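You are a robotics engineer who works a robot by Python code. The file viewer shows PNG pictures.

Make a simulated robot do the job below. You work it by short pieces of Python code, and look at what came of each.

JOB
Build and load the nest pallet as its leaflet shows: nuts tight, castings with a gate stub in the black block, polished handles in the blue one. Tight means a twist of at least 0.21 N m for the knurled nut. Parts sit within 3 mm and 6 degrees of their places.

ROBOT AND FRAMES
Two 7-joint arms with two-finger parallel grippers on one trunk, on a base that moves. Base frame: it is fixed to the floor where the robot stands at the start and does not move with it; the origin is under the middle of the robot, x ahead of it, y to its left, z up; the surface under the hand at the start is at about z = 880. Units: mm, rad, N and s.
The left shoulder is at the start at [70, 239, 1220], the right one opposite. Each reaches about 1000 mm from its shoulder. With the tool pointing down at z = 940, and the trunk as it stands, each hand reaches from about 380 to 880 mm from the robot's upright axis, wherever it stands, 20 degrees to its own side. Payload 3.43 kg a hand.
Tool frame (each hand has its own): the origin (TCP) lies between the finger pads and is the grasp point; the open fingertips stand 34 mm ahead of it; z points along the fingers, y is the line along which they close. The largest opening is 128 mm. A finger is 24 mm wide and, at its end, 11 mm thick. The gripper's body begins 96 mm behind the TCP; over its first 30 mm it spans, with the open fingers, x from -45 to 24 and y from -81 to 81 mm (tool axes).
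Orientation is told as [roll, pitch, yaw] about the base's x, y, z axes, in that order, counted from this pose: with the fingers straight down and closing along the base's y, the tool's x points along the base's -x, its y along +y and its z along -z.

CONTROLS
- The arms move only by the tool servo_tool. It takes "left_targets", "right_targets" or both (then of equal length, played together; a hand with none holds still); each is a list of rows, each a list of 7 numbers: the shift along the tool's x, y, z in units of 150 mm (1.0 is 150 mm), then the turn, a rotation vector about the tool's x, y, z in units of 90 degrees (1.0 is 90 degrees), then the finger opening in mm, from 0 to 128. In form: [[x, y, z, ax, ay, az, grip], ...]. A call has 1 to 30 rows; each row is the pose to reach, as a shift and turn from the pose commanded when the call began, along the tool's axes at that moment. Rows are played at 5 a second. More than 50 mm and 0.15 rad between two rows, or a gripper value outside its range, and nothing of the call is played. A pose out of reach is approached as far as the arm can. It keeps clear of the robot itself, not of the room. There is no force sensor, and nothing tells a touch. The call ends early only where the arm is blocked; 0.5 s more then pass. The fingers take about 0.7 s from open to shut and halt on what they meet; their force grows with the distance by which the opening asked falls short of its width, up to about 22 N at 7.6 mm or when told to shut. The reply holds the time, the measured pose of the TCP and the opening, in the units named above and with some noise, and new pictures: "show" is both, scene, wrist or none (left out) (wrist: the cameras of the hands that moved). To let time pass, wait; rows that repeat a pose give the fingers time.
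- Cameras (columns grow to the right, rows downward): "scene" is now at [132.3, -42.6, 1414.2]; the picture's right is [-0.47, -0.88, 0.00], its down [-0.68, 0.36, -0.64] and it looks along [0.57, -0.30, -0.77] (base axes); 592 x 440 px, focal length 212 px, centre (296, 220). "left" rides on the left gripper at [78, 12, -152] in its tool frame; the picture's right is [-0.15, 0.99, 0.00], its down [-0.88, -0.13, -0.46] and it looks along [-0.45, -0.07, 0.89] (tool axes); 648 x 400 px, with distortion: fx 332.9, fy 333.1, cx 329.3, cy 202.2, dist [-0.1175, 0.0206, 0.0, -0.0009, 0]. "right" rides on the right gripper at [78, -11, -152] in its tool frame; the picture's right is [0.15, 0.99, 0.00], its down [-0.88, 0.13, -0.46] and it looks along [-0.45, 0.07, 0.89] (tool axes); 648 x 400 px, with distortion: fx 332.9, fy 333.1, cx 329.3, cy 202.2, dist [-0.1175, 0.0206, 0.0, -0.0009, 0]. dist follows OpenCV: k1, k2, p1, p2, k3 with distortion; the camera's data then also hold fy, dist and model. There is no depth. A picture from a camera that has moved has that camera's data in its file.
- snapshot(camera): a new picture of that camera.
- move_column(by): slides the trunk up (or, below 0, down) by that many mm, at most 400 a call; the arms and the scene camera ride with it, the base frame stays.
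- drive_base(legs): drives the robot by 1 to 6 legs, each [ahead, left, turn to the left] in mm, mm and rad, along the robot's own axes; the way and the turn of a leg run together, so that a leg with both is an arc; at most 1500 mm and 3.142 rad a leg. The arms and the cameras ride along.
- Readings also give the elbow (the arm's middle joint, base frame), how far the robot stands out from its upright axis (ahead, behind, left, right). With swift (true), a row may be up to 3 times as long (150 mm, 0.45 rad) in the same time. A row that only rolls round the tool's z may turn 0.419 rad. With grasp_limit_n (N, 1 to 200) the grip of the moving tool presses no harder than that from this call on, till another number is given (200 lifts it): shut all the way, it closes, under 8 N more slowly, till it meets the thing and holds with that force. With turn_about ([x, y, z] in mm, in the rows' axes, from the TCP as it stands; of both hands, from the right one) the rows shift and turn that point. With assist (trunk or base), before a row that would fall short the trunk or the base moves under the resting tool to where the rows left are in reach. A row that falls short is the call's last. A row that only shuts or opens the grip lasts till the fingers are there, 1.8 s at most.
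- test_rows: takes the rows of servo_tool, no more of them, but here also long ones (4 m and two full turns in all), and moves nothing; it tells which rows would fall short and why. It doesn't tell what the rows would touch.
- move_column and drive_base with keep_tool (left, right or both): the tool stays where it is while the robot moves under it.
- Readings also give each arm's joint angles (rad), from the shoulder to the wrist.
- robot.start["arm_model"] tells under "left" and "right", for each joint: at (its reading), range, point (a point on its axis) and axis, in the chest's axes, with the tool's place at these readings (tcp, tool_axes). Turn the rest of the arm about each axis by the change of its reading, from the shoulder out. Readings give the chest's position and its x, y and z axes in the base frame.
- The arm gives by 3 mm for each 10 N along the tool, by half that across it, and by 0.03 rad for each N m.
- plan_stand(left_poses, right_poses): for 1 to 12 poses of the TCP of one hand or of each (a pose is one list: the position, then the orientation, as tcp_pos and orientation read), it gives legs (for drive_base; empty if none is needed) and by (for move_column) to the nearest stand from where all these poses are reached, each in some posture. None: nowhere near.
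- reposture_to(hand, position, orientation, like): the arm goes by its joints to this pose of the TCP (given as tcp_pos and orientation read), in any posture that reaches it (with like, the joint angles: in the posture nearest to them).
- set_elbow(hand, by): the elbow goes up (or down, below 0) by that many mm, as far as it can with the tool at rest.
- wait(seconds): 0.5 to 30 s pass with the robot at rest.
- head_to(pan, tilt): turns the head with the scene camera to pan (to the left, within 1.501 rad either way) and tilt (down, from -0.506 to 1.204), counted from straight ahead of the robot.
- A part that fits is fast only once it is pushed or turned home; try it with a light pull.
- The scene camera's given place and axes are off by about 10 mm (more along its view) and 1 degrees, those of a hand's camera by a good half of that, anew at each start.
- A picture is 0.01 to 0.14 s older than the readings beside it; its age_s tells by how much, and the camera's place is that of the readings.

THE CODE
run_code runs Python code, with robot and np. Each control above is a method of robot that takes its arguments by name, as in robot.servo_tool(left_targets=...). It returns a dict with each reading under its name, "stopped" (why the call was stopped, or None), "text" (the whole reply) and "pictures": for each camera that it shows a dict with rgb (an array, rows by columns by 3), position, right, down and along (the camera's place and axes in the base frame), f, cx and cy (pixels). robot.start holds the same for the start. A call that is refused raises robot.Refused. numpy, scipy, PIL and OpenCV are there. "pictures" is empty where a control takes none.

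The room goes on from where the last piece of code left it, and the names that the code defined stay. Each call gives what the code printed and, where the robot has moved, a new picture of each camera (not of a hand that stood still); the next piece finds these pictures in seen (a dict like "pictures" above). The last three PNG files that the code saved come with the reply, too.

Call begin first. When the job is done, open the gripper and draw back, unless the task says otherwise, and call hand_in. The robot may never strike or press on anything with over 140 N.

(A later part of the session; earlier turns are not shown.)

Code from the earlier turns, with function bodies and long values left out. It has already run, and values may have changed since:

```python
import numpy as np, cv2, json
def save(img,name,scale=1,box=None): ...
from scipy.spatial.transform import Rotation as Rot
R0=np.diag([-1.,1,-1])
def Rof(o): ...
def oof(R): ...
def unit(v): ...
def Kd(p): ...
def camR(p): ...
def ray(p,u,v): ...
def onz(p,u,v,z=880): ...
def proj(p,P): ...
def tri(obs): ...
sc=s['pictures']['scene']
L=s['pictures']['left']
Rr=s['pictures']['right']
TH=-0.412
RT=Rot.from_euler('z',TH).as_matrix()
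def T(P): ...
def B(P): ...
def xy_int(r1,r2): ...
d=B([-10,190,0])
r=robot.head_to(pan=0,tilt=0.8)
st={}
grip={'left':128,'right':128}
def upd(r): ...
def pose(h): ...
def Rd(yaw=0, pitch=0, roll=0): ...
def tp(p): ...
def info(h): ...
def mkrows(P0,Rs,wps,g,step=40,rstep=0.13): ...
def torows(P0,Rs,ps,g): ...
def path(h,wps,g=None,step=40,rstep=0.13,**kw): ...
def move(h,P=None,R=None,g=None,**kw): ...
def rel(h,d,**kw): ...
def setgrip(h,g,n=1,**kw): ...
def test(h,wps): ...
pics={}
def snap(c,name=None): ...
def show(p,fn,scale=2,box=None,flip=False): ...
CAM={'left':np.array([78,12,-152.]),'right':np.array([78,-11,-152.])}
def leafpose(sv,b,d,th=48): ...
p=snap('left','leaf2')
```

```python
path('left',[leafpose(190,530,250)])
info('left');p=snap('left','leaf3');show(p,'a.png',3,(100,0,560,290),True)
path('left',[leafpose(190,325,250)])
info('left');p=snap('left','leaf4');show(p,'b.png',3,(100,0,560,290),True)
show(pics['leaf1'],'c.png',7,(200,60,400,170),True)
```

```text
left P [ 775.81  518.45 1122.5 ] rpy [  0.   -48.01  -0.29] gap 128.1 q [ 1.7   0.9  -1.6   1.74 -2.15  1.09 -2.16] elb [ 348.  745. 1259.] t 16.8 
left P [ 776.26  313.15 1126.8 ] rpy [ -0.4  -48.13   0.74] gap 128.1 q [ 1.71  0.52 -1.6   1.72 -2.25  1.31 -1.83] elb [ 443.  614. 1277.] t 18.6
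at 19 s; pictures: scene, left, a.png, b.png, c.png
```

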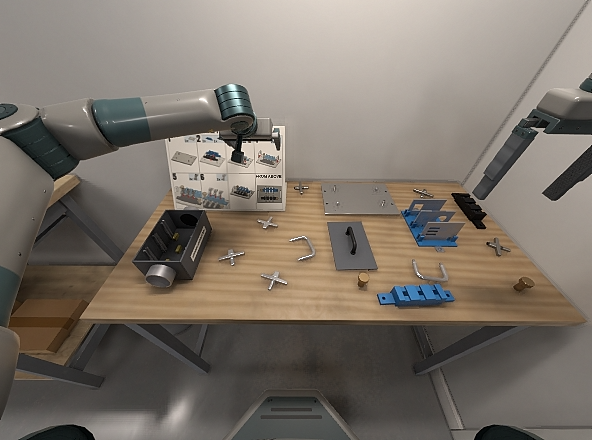

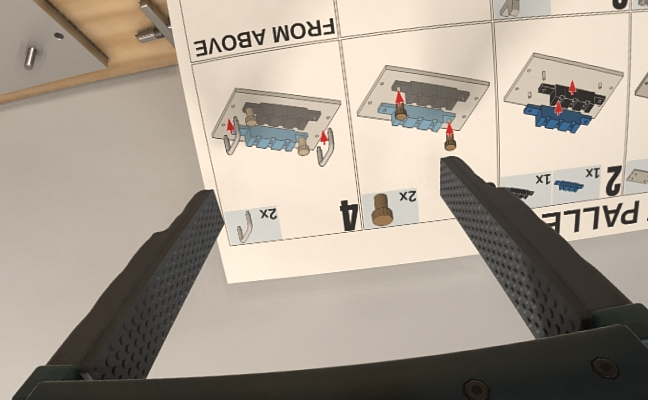

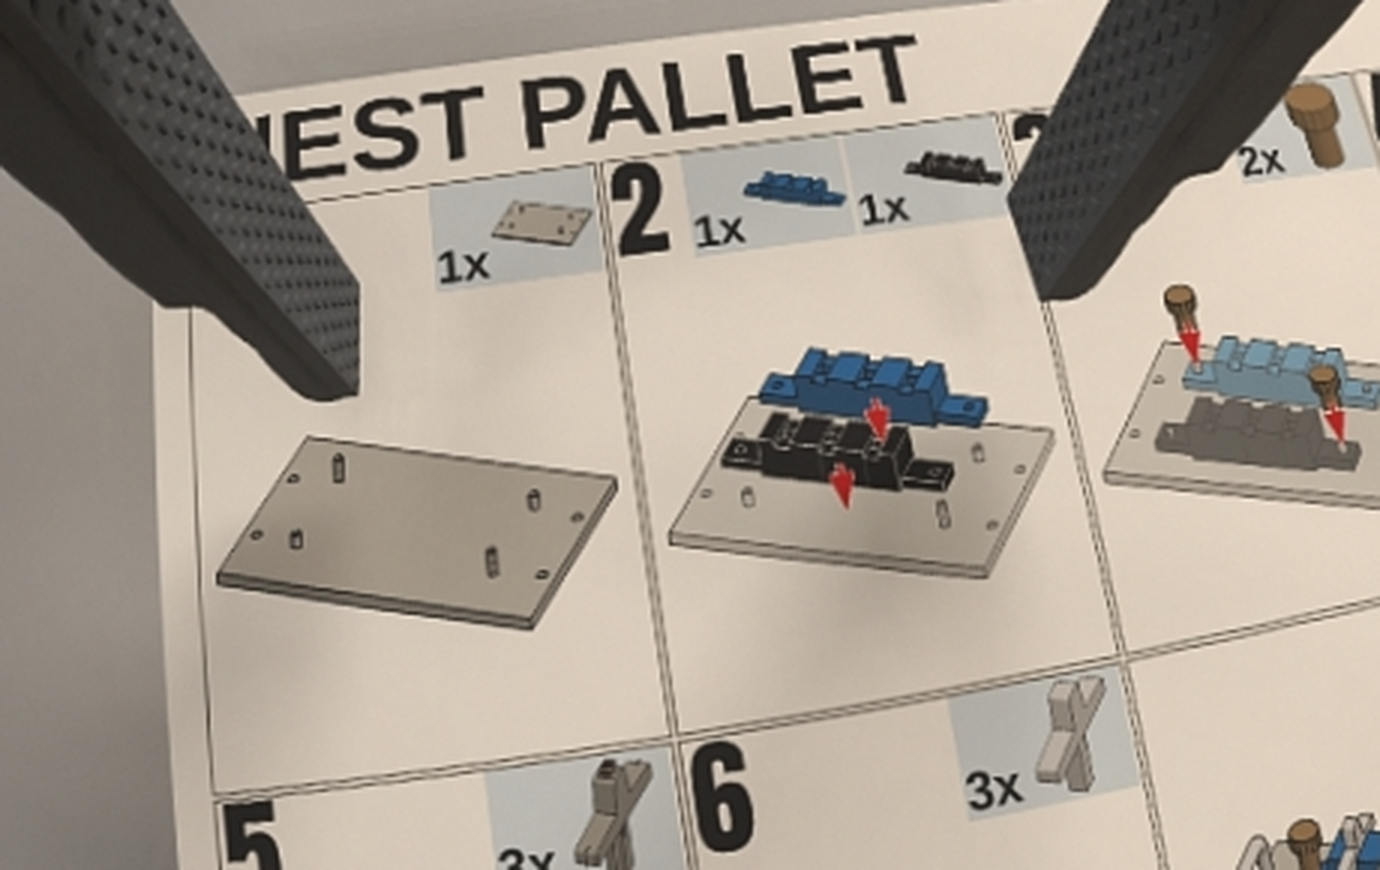

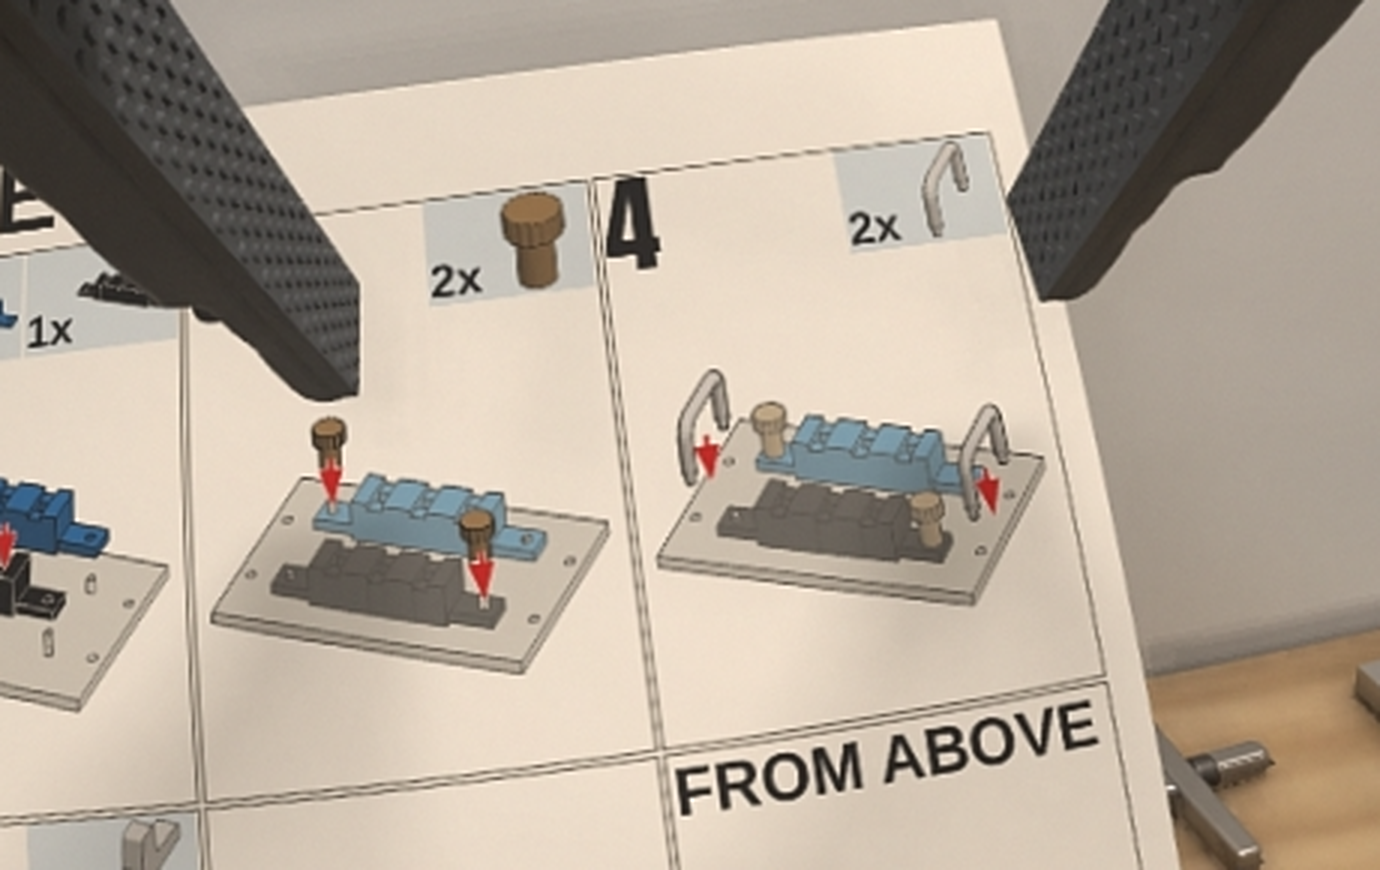

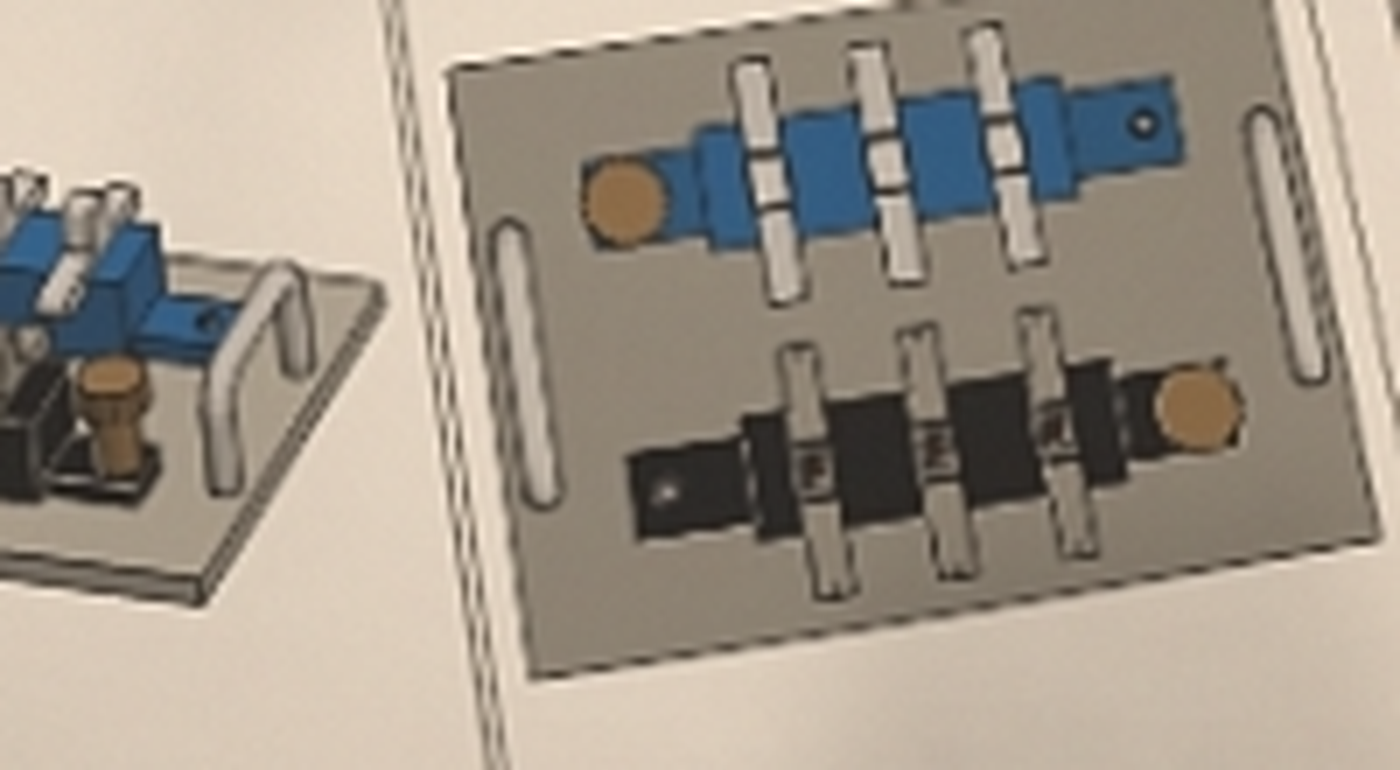

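```python
p=pics['S1']
for n,uv in dict(C1=(267,222),C2=(232,257),C3=(273,280),C4=(301,188),C5=(423,192),C6=(498,247),U1=(305,247),U2=(431,272),N1=(363,286),N2=(520,289),blue=(417,300),black=(468,215),lid=(352,245)).items(): print(n,onz(p,*uv,886))
path('left',[((640,300,1130),Rd(0,-35)),((600,270,1080),Rd(0,0)),((610,265,970),Rd(0))])
info('left');p=snap('left','c1a');show(p,'a.png',3,(100,0,560,290),True)
path('left',[((520,340,970),Rd(0))])
info('left');p=snap('left','c2a');show(p,'b.png',3,(100,0,560,290),True)
path('left',[((470,230,970),Rd(0))])
info('left');p=snap('left','c3a');show(p,'c.png',3,(100,0,560,290),True)
```

```text
C1 [643.12 293.16 886.  ]
C2 [497.68 384.14 886.  ]
C3 [422.48 254.76 886.  ]
C4 [836.56 172.15 886.  ]
C5 [ 811.14 -318.95  886.  ]
C6 [ 537.01 -439.57  886.  ]
U1 [535.51 163.51 886.  ]
U2 [ 448.51 -191.77  886.  ]
N1 [405.47  10.33 886.  ]
N2 [ 398.09 -406.62  886.  ]
blue [ 367.35 -120.17  886.  ]
black [ 679.41 -425.89  886.  ]
lid [543.69  15.06 886.  ]
left P [609.83 264.21 972.  ] rpy [ 0.06 -0.06 -0.23] gap 128.1 q [ 1.58  0.41 -1.62  1.65 -1.57  1.53 -1.91] elb [ 462.  572. 1224.] t 21.6 
left P [517.54 344.03 968.1 ] rpy [-0.   -0.06 -0.23] gap 128.1 q [ 1.57  0.66 -1.62  2.04 -1.6   1.52 -1.76] elb [ 415.  668. 1219.] t 23.6 
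left P [470.72 227.43 970.8 ] rpy [ 0.17 -0.17 -0.23] gap 128.1 q [ 1.56  0.39 -1.6   2.07 -1.6   1.55 -1.48] elb [ 468.  569. 1216.] t 25.0
at 25 s; pictures: scene, left, a.png, b.png, c.png
```

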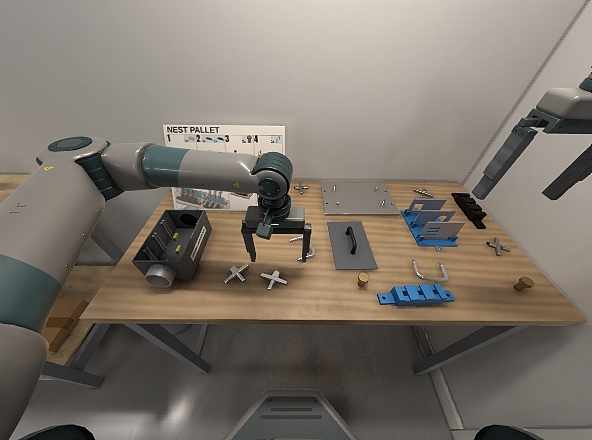

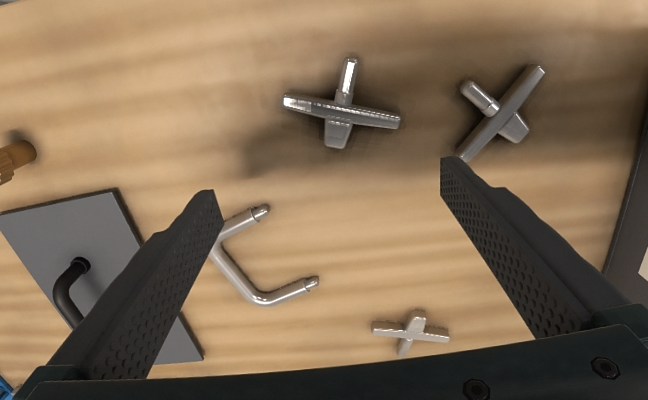

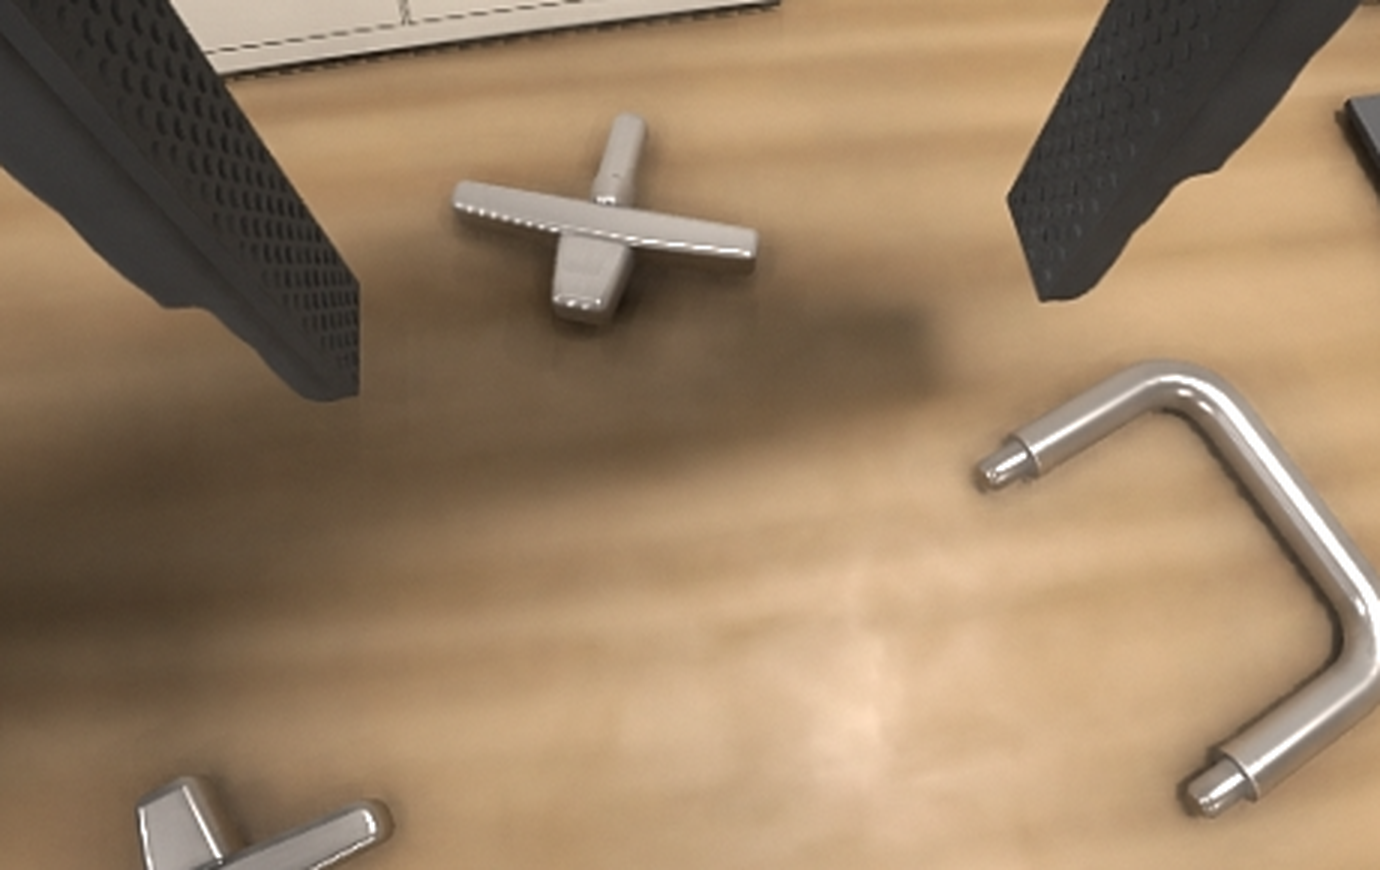

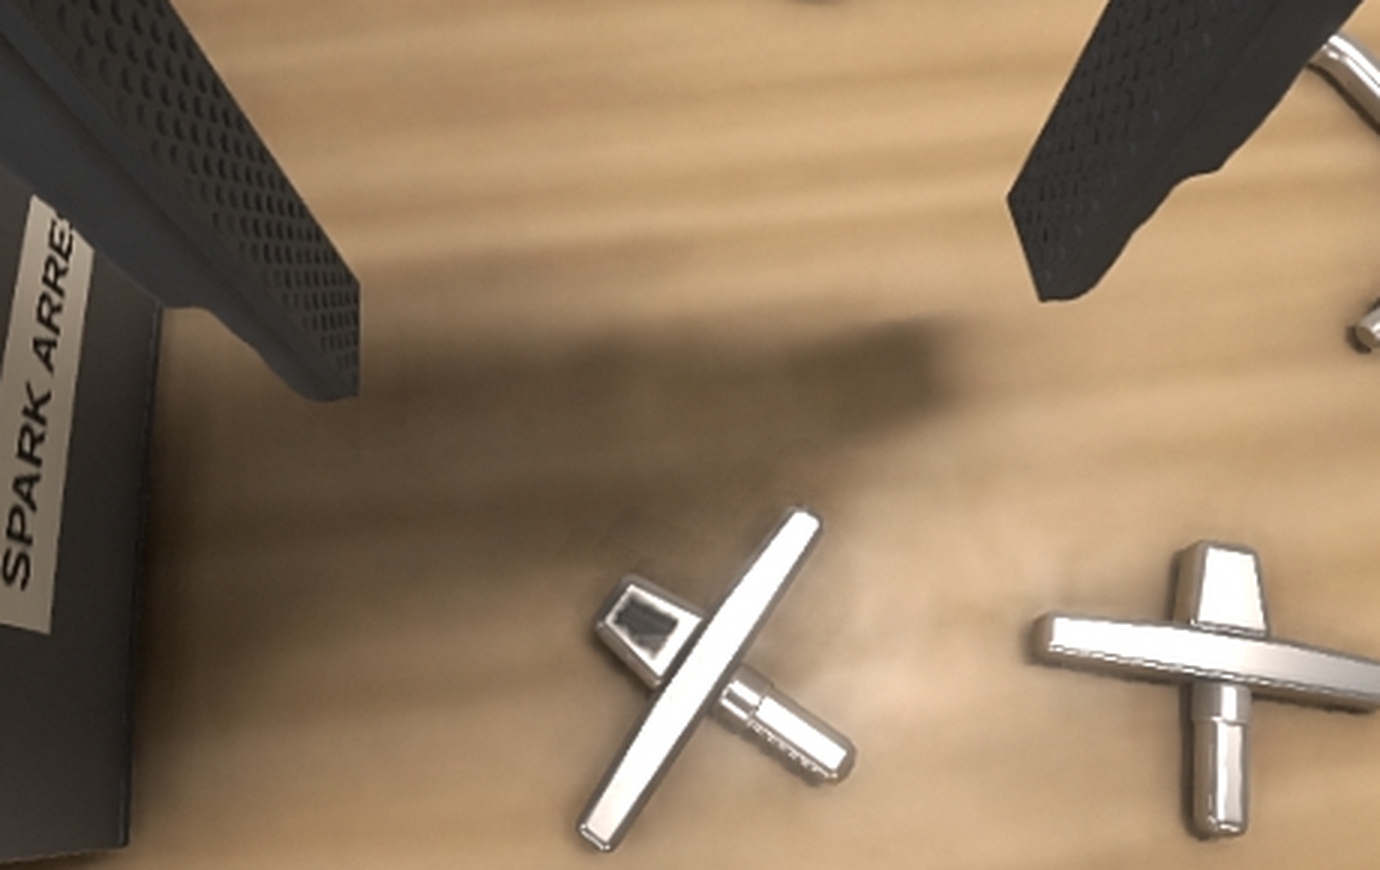

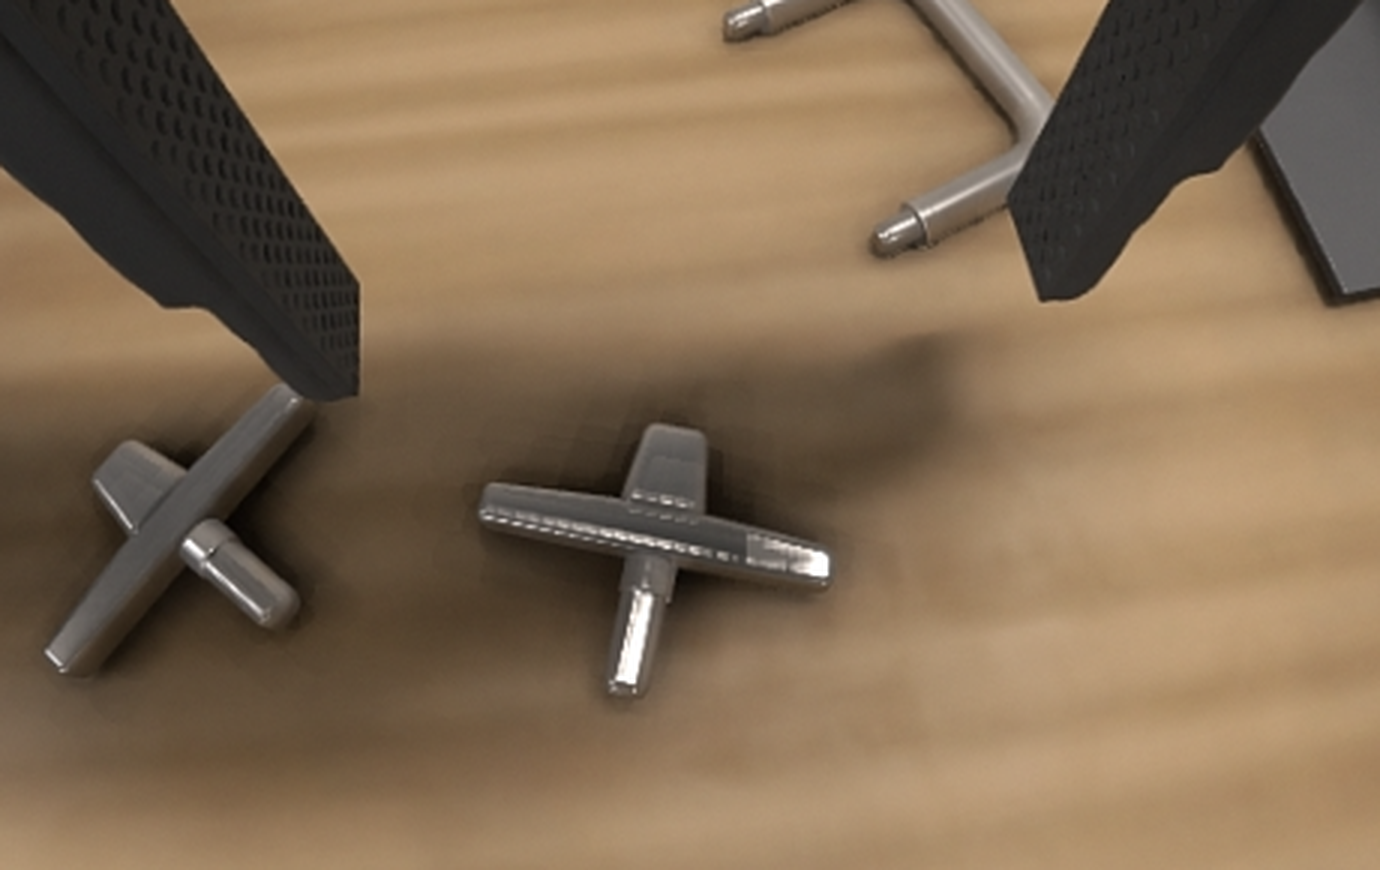

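```python
def F(x,y): return (560-x/3-0.5,290-y/3-0.5)
print('L0',onz(pics['L0'],648-512/2,400-662/2,888),onz(pics['L0'],648-514/2,400-757/2,888))
print('c1a',onz(pics['c1a'],*F(165,790),888))
print('c2a',onz(pics['c2a'],*F(615,600),888),onz(pics['c2a'],*F(845,765),888))
print('c3a',onz(pics['c3a'],*F(110,460),888),onz(pics['c3a'],*F(285,612),888))
print('C3',tri([(pics['c2a'],*F(1222,832)),(pics['c3a'],*F(625,695))]))
print('U1',tri([(pics['c1a'],*F(1188,803)),(pics['c3a'],*F(877,243))]))
upd(robot.wait(seconds=2))
p=snap('left','c3b');show(p,'a.png',2,None,True)
show(pics['c1a'],'b.png',2,None,True)
show(pics['c2a'],'c.png',2,None,True)
print(np.abs(p['rgb'].astype(int)-pics['c3a']['rgb']).max())
```

```text
L0 [542.29 389.46 888.  ] [487.32 369.38 888.  ]
c1a [540.55 393.6  888.  ]
c2a [476.16 367.21 888.  ] [434.65 323.45 888.  ]
c3a [479.01 373.96 888.  ] [436.4  327.63 888.  ]
C3 (array([407.8 , 250.91, 896.44]), [0.05, 0.05])
U1 (array([506.53, 174.13, 895.16]), [1.29, 1.29])
102
at 27 s; pictures: scene, a.png, b.png, c.png
```

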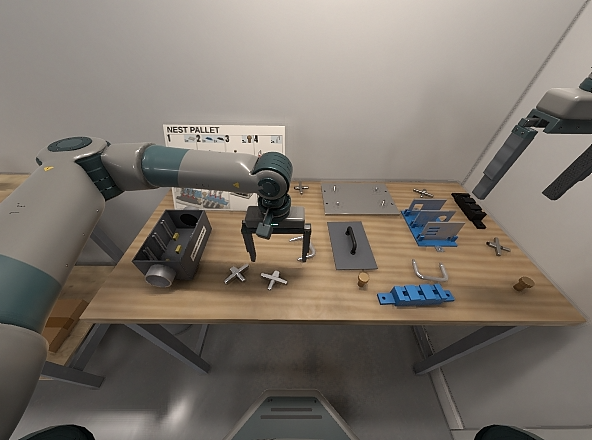

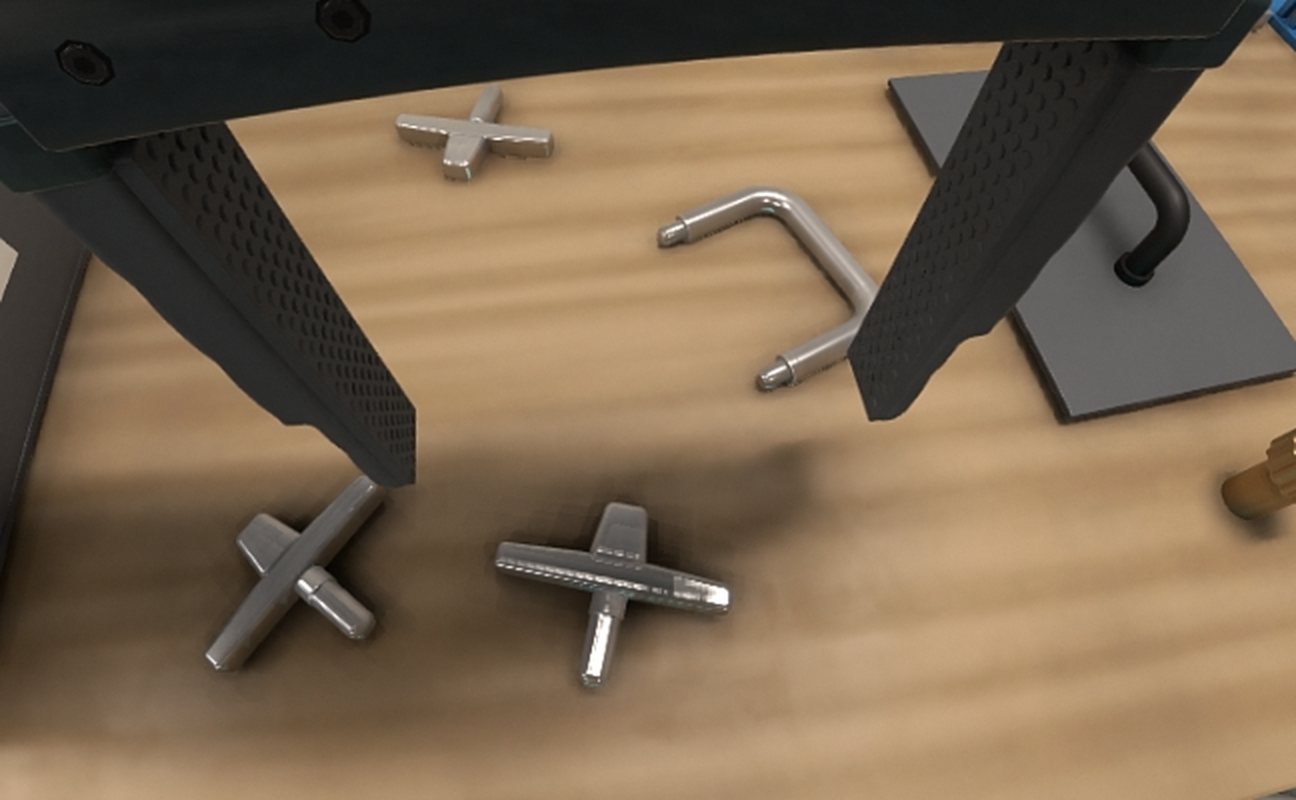

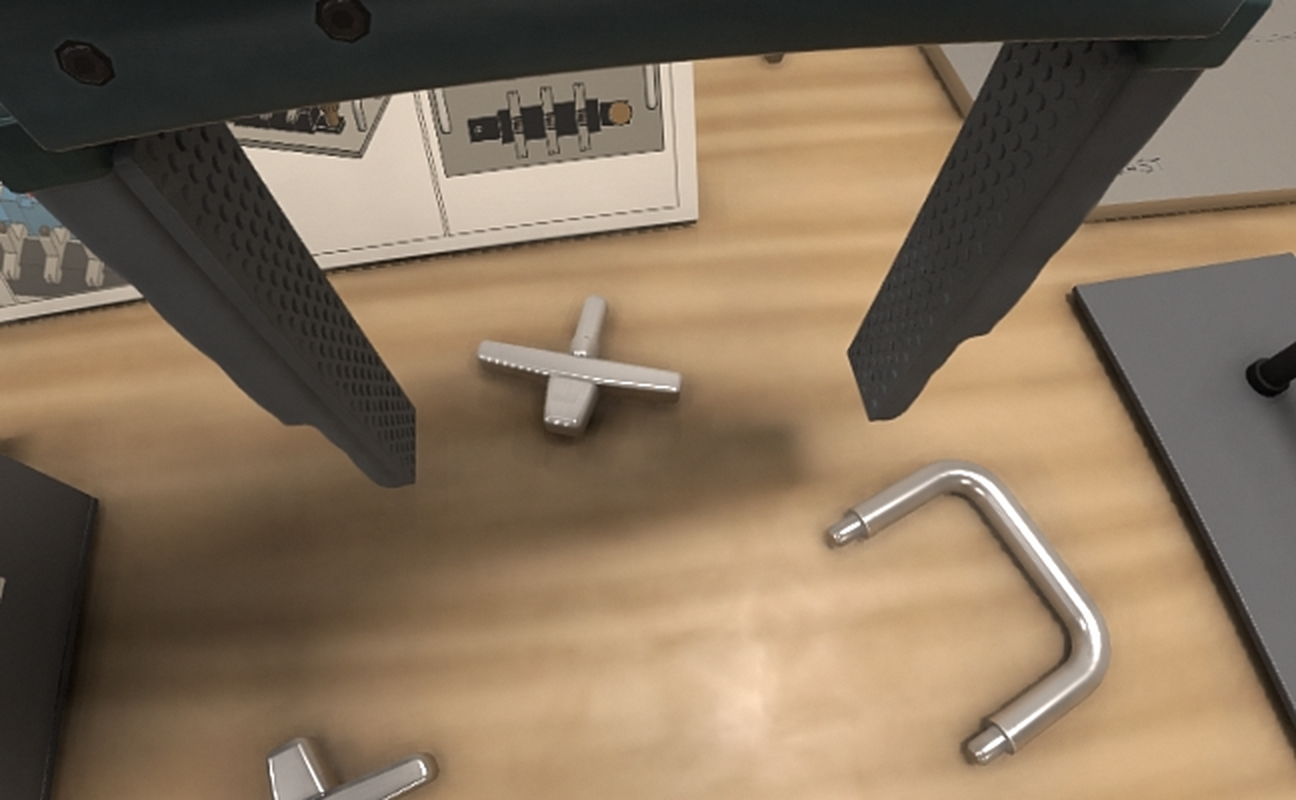

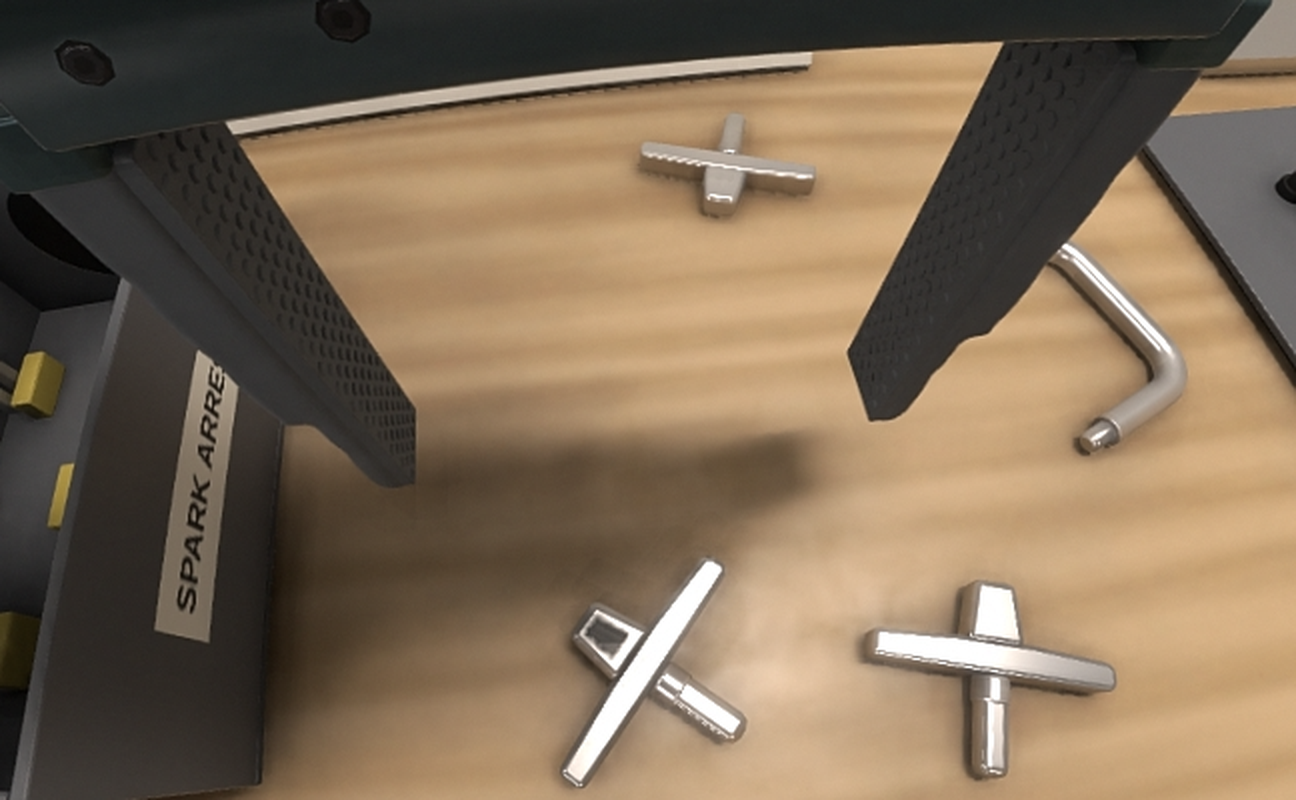

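```python
r=upd(robot.head_to(pan=-0.6,tilt=1.2)); pics['S2']=tp(r['pictures']['scene'])
show(pics['S2'],'a.png',2)
r=upd(robot.head_to(pan=-0.6,tilt=0.5)); pics['S3']=tp(r['pictures']['scene'])
show(pics['S3'],'b.png',2)
print(pics['S2']['position'],pics['S3']['position'])
print(r['text'])
```

```text
[  94.79  154.92 1393.4 ] [ 130.41  130.87 1453.5 ]
time_s: 29.9
left_tcp_pos: [522.6, 19.9, 970.8]
left_orientation: [0.001, -0.001, -0.416]
left_finger_gap: 128.1
left_joint angles: [1.559, 0.396, -1.597, 2.066, -1.602, 1.548, -1.478]
left_elbow: [652.6, 332.9, 1219.6]
right_tcp_pos: [320.6, -399.5, 1212.4]
right_orientation: [0.001, 0.001, -0.407]
right_finger_gap: 127.9
right_joint angles: [-0.213, 2.204, 0.38, 1.955, -0.955, 1.442, -2.606]
right_elbow: [-20.7, -412.3, 1474.4]
trunk travel left (down, up): [-704.0, 236.0]
robot x, y, heading: [65.0, 179.3, -0.411]
stands out: [556.0, 299.0, 435.0, 668.0]
chest position: [69.2, 176.6, 1223.7]
chest axes: [[0.918, -0.3965, -0.0035], [0.3965, 0.918, 0.0013], [0.0027, -0.0026, 1.0]]
head pan, tilt: [-0.599, 0.501]
at 30 s; pictures: scene, a.png, b.png
```

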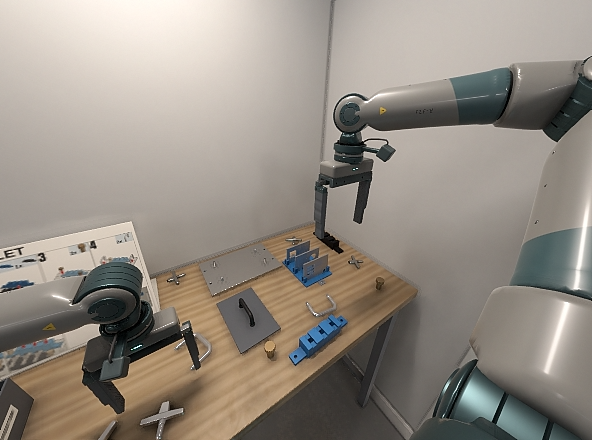

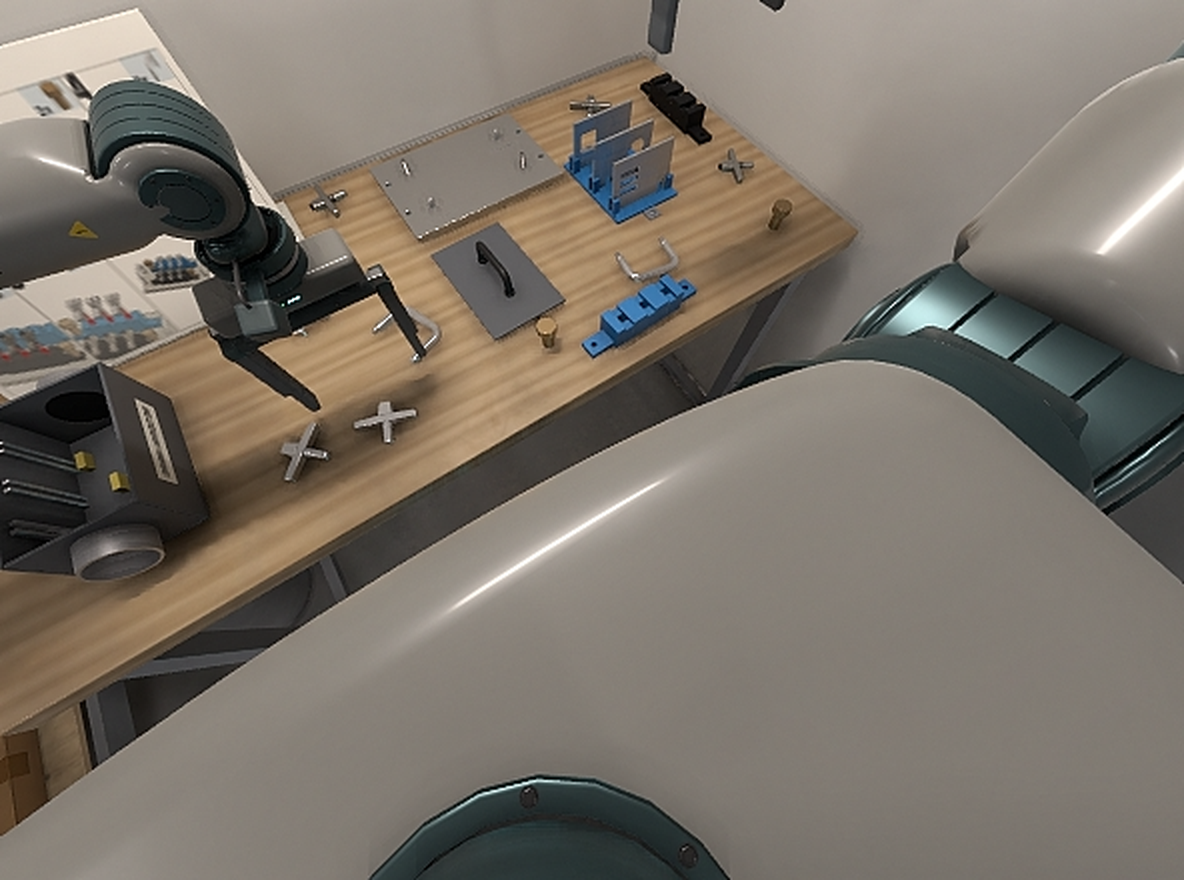

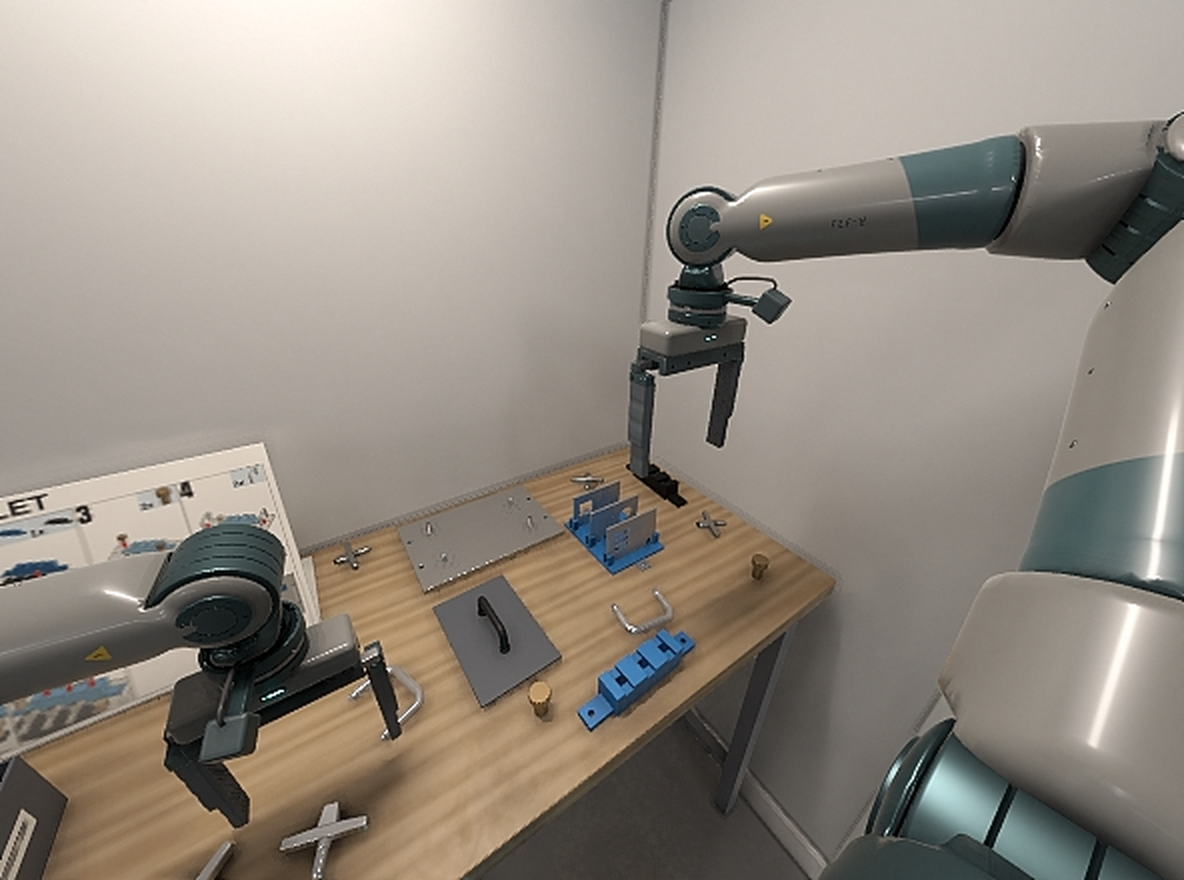

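```python
move('left',(480,300,1080),Rd(0))
move('right',(440,-130,1010),Rd(0));info('right');p=snap('right','blue_a');show(p,'a.png',3,(100,0,560,290),True)
move('right',(470,-300,1060),Rd(0));info('right');p=snap('right','r_b');show(p,'b.png',2,None,True)
```

```text
right P [ 440.46 -130.87 1008.9 ] rpy [0.06 0.06 0.29] gap 127.9 q [-0.66  2.34  0.4   2.29 -1.33  0.9  -2.1 ] elb [ 272. -347. 1449.] t 34.5 
right P [ 467.92 -298.83 1060.8 ] rpy [ 0.06  0.17 -0.06] gap 127.9 q [-0.38  2.05  0.23  1.98 -1.22  1.23 -2.64] elb [ 167. -424. 1400.] t 36.7
at 37 s; pictures: scene, right, left, a.png, b.png
```

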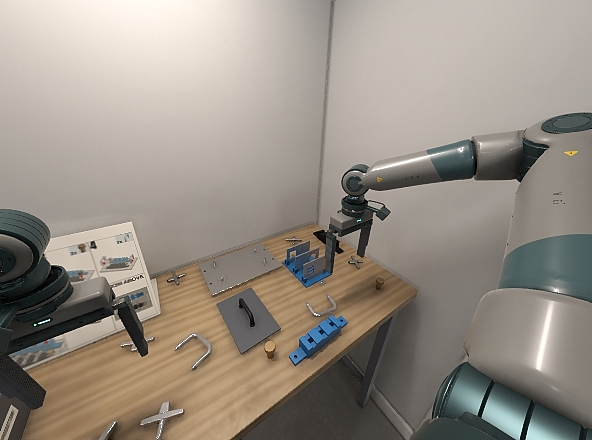

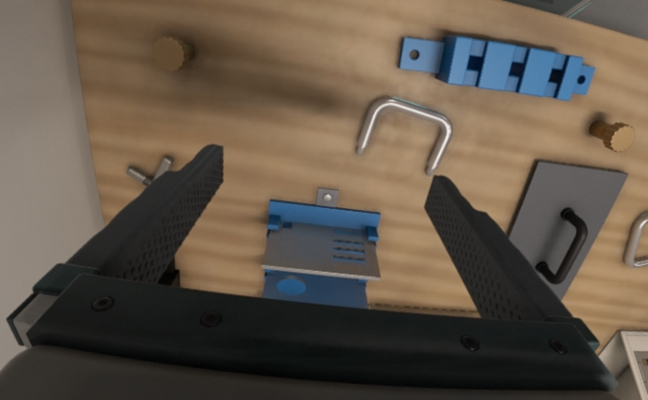

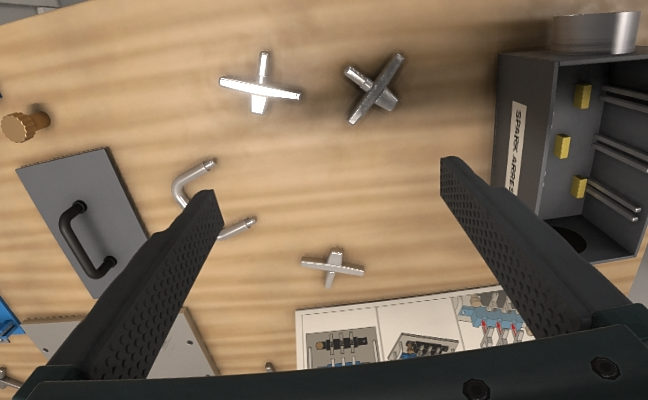

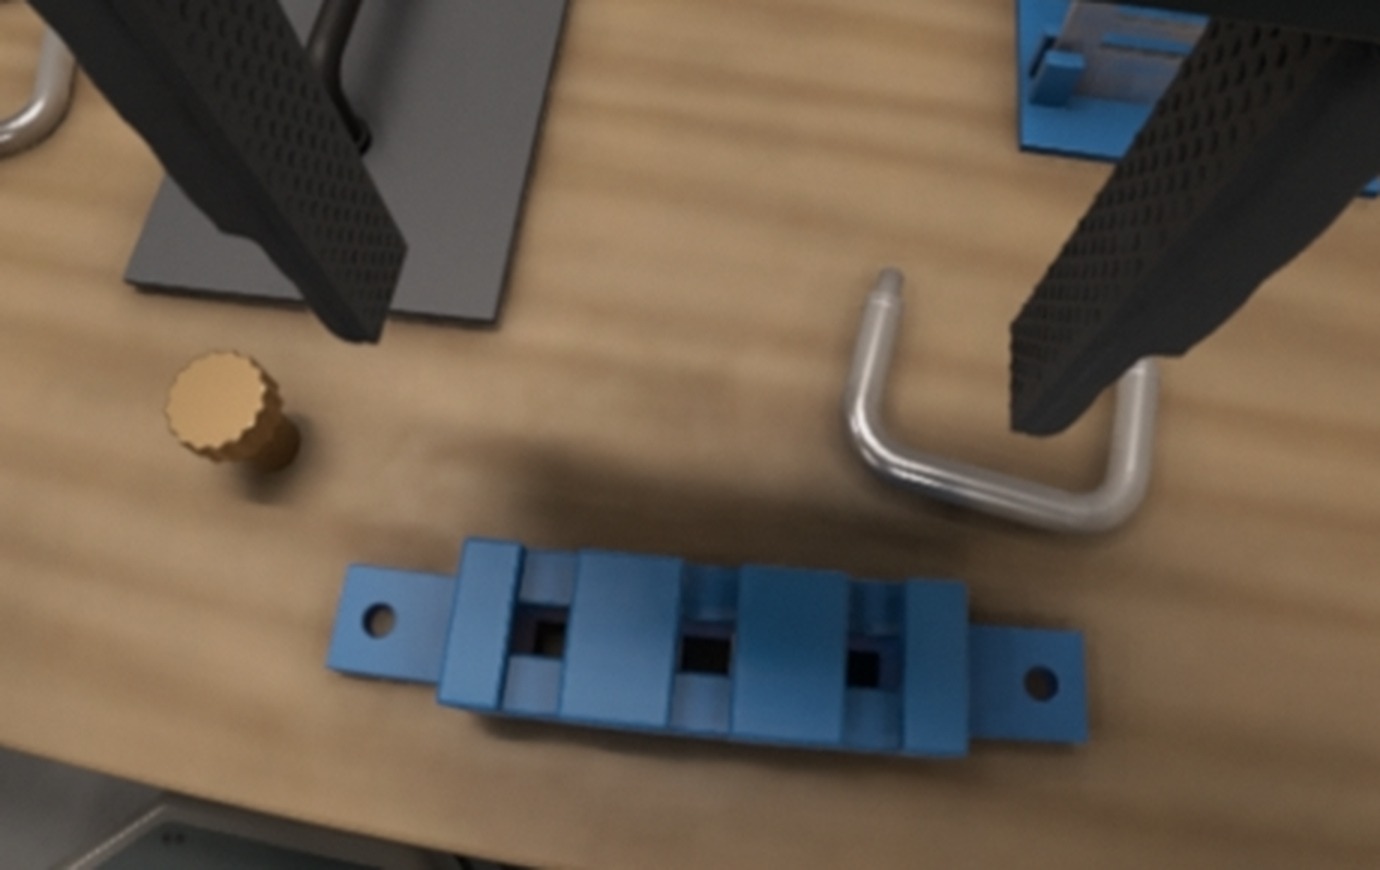

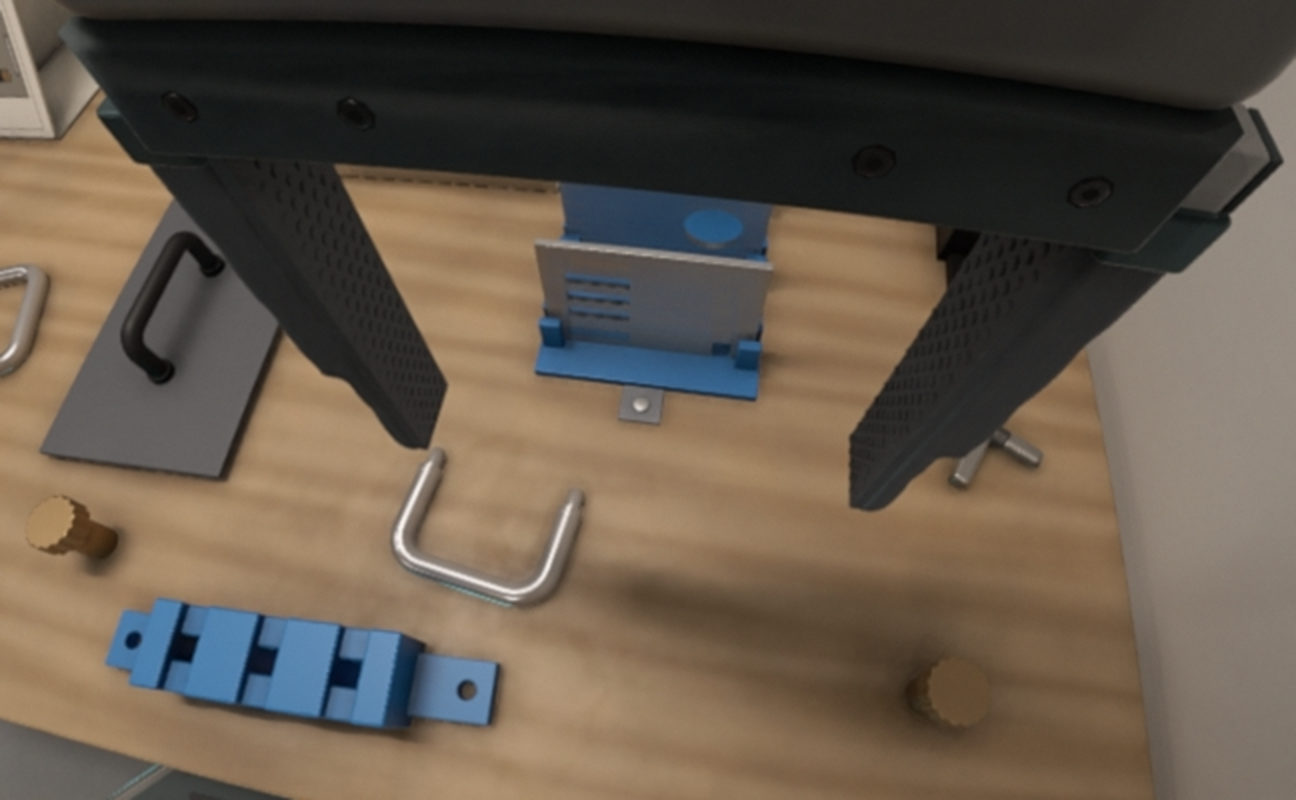

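```python
move('right',(580,-390,1060),Rd(0));info('right');p=snap('right','r_c');show(p,'a.png',3,(100,0,560,290),True)
test('right',[((700,-380,1060),Rd(0)),((780,-330,1060),Rd(0))])
move('right',(700,-380,1060),Rd(0));info('right');p=snap('right','r_d');show(p,'b.png',3,(100,0,560,290),True)
```

```text
right P [ 578.77 -391.17 1063.2 ] rpy [ 0.06  0.06 -0.11] gap 127.9 q [-0.73  2.14  0.43  1.45 -1.09  1.27 -3.01] elb [ 244. -400. 1387.] t 38.0 
right hand would fall short: row 1, 2 (row 1: joint 1, 7 at its end (1 is at the shoulder); short by 52.0 mm and 0.0 rad; no clear posture reaches the last pose from here; it does with the base 100.0 mm ahead and 0.0 to the left; it does with the tool turned by [-0.209, -0.471, 0.0] rad about the base axes; with assist the robot looks for a place from which the rows are in reach)
right P [ 646.72 -382.1  1061.3 ] rpy [-0.23 -0.11 -0.46] gap 127.9 q [-1.16  2.15  1.06  1.19 -1.31  1.5  -3.  ] elb [ 303. -395. 1317.] t 39.2
at 39 s; pictures: scene, right, a.png, b.png
```

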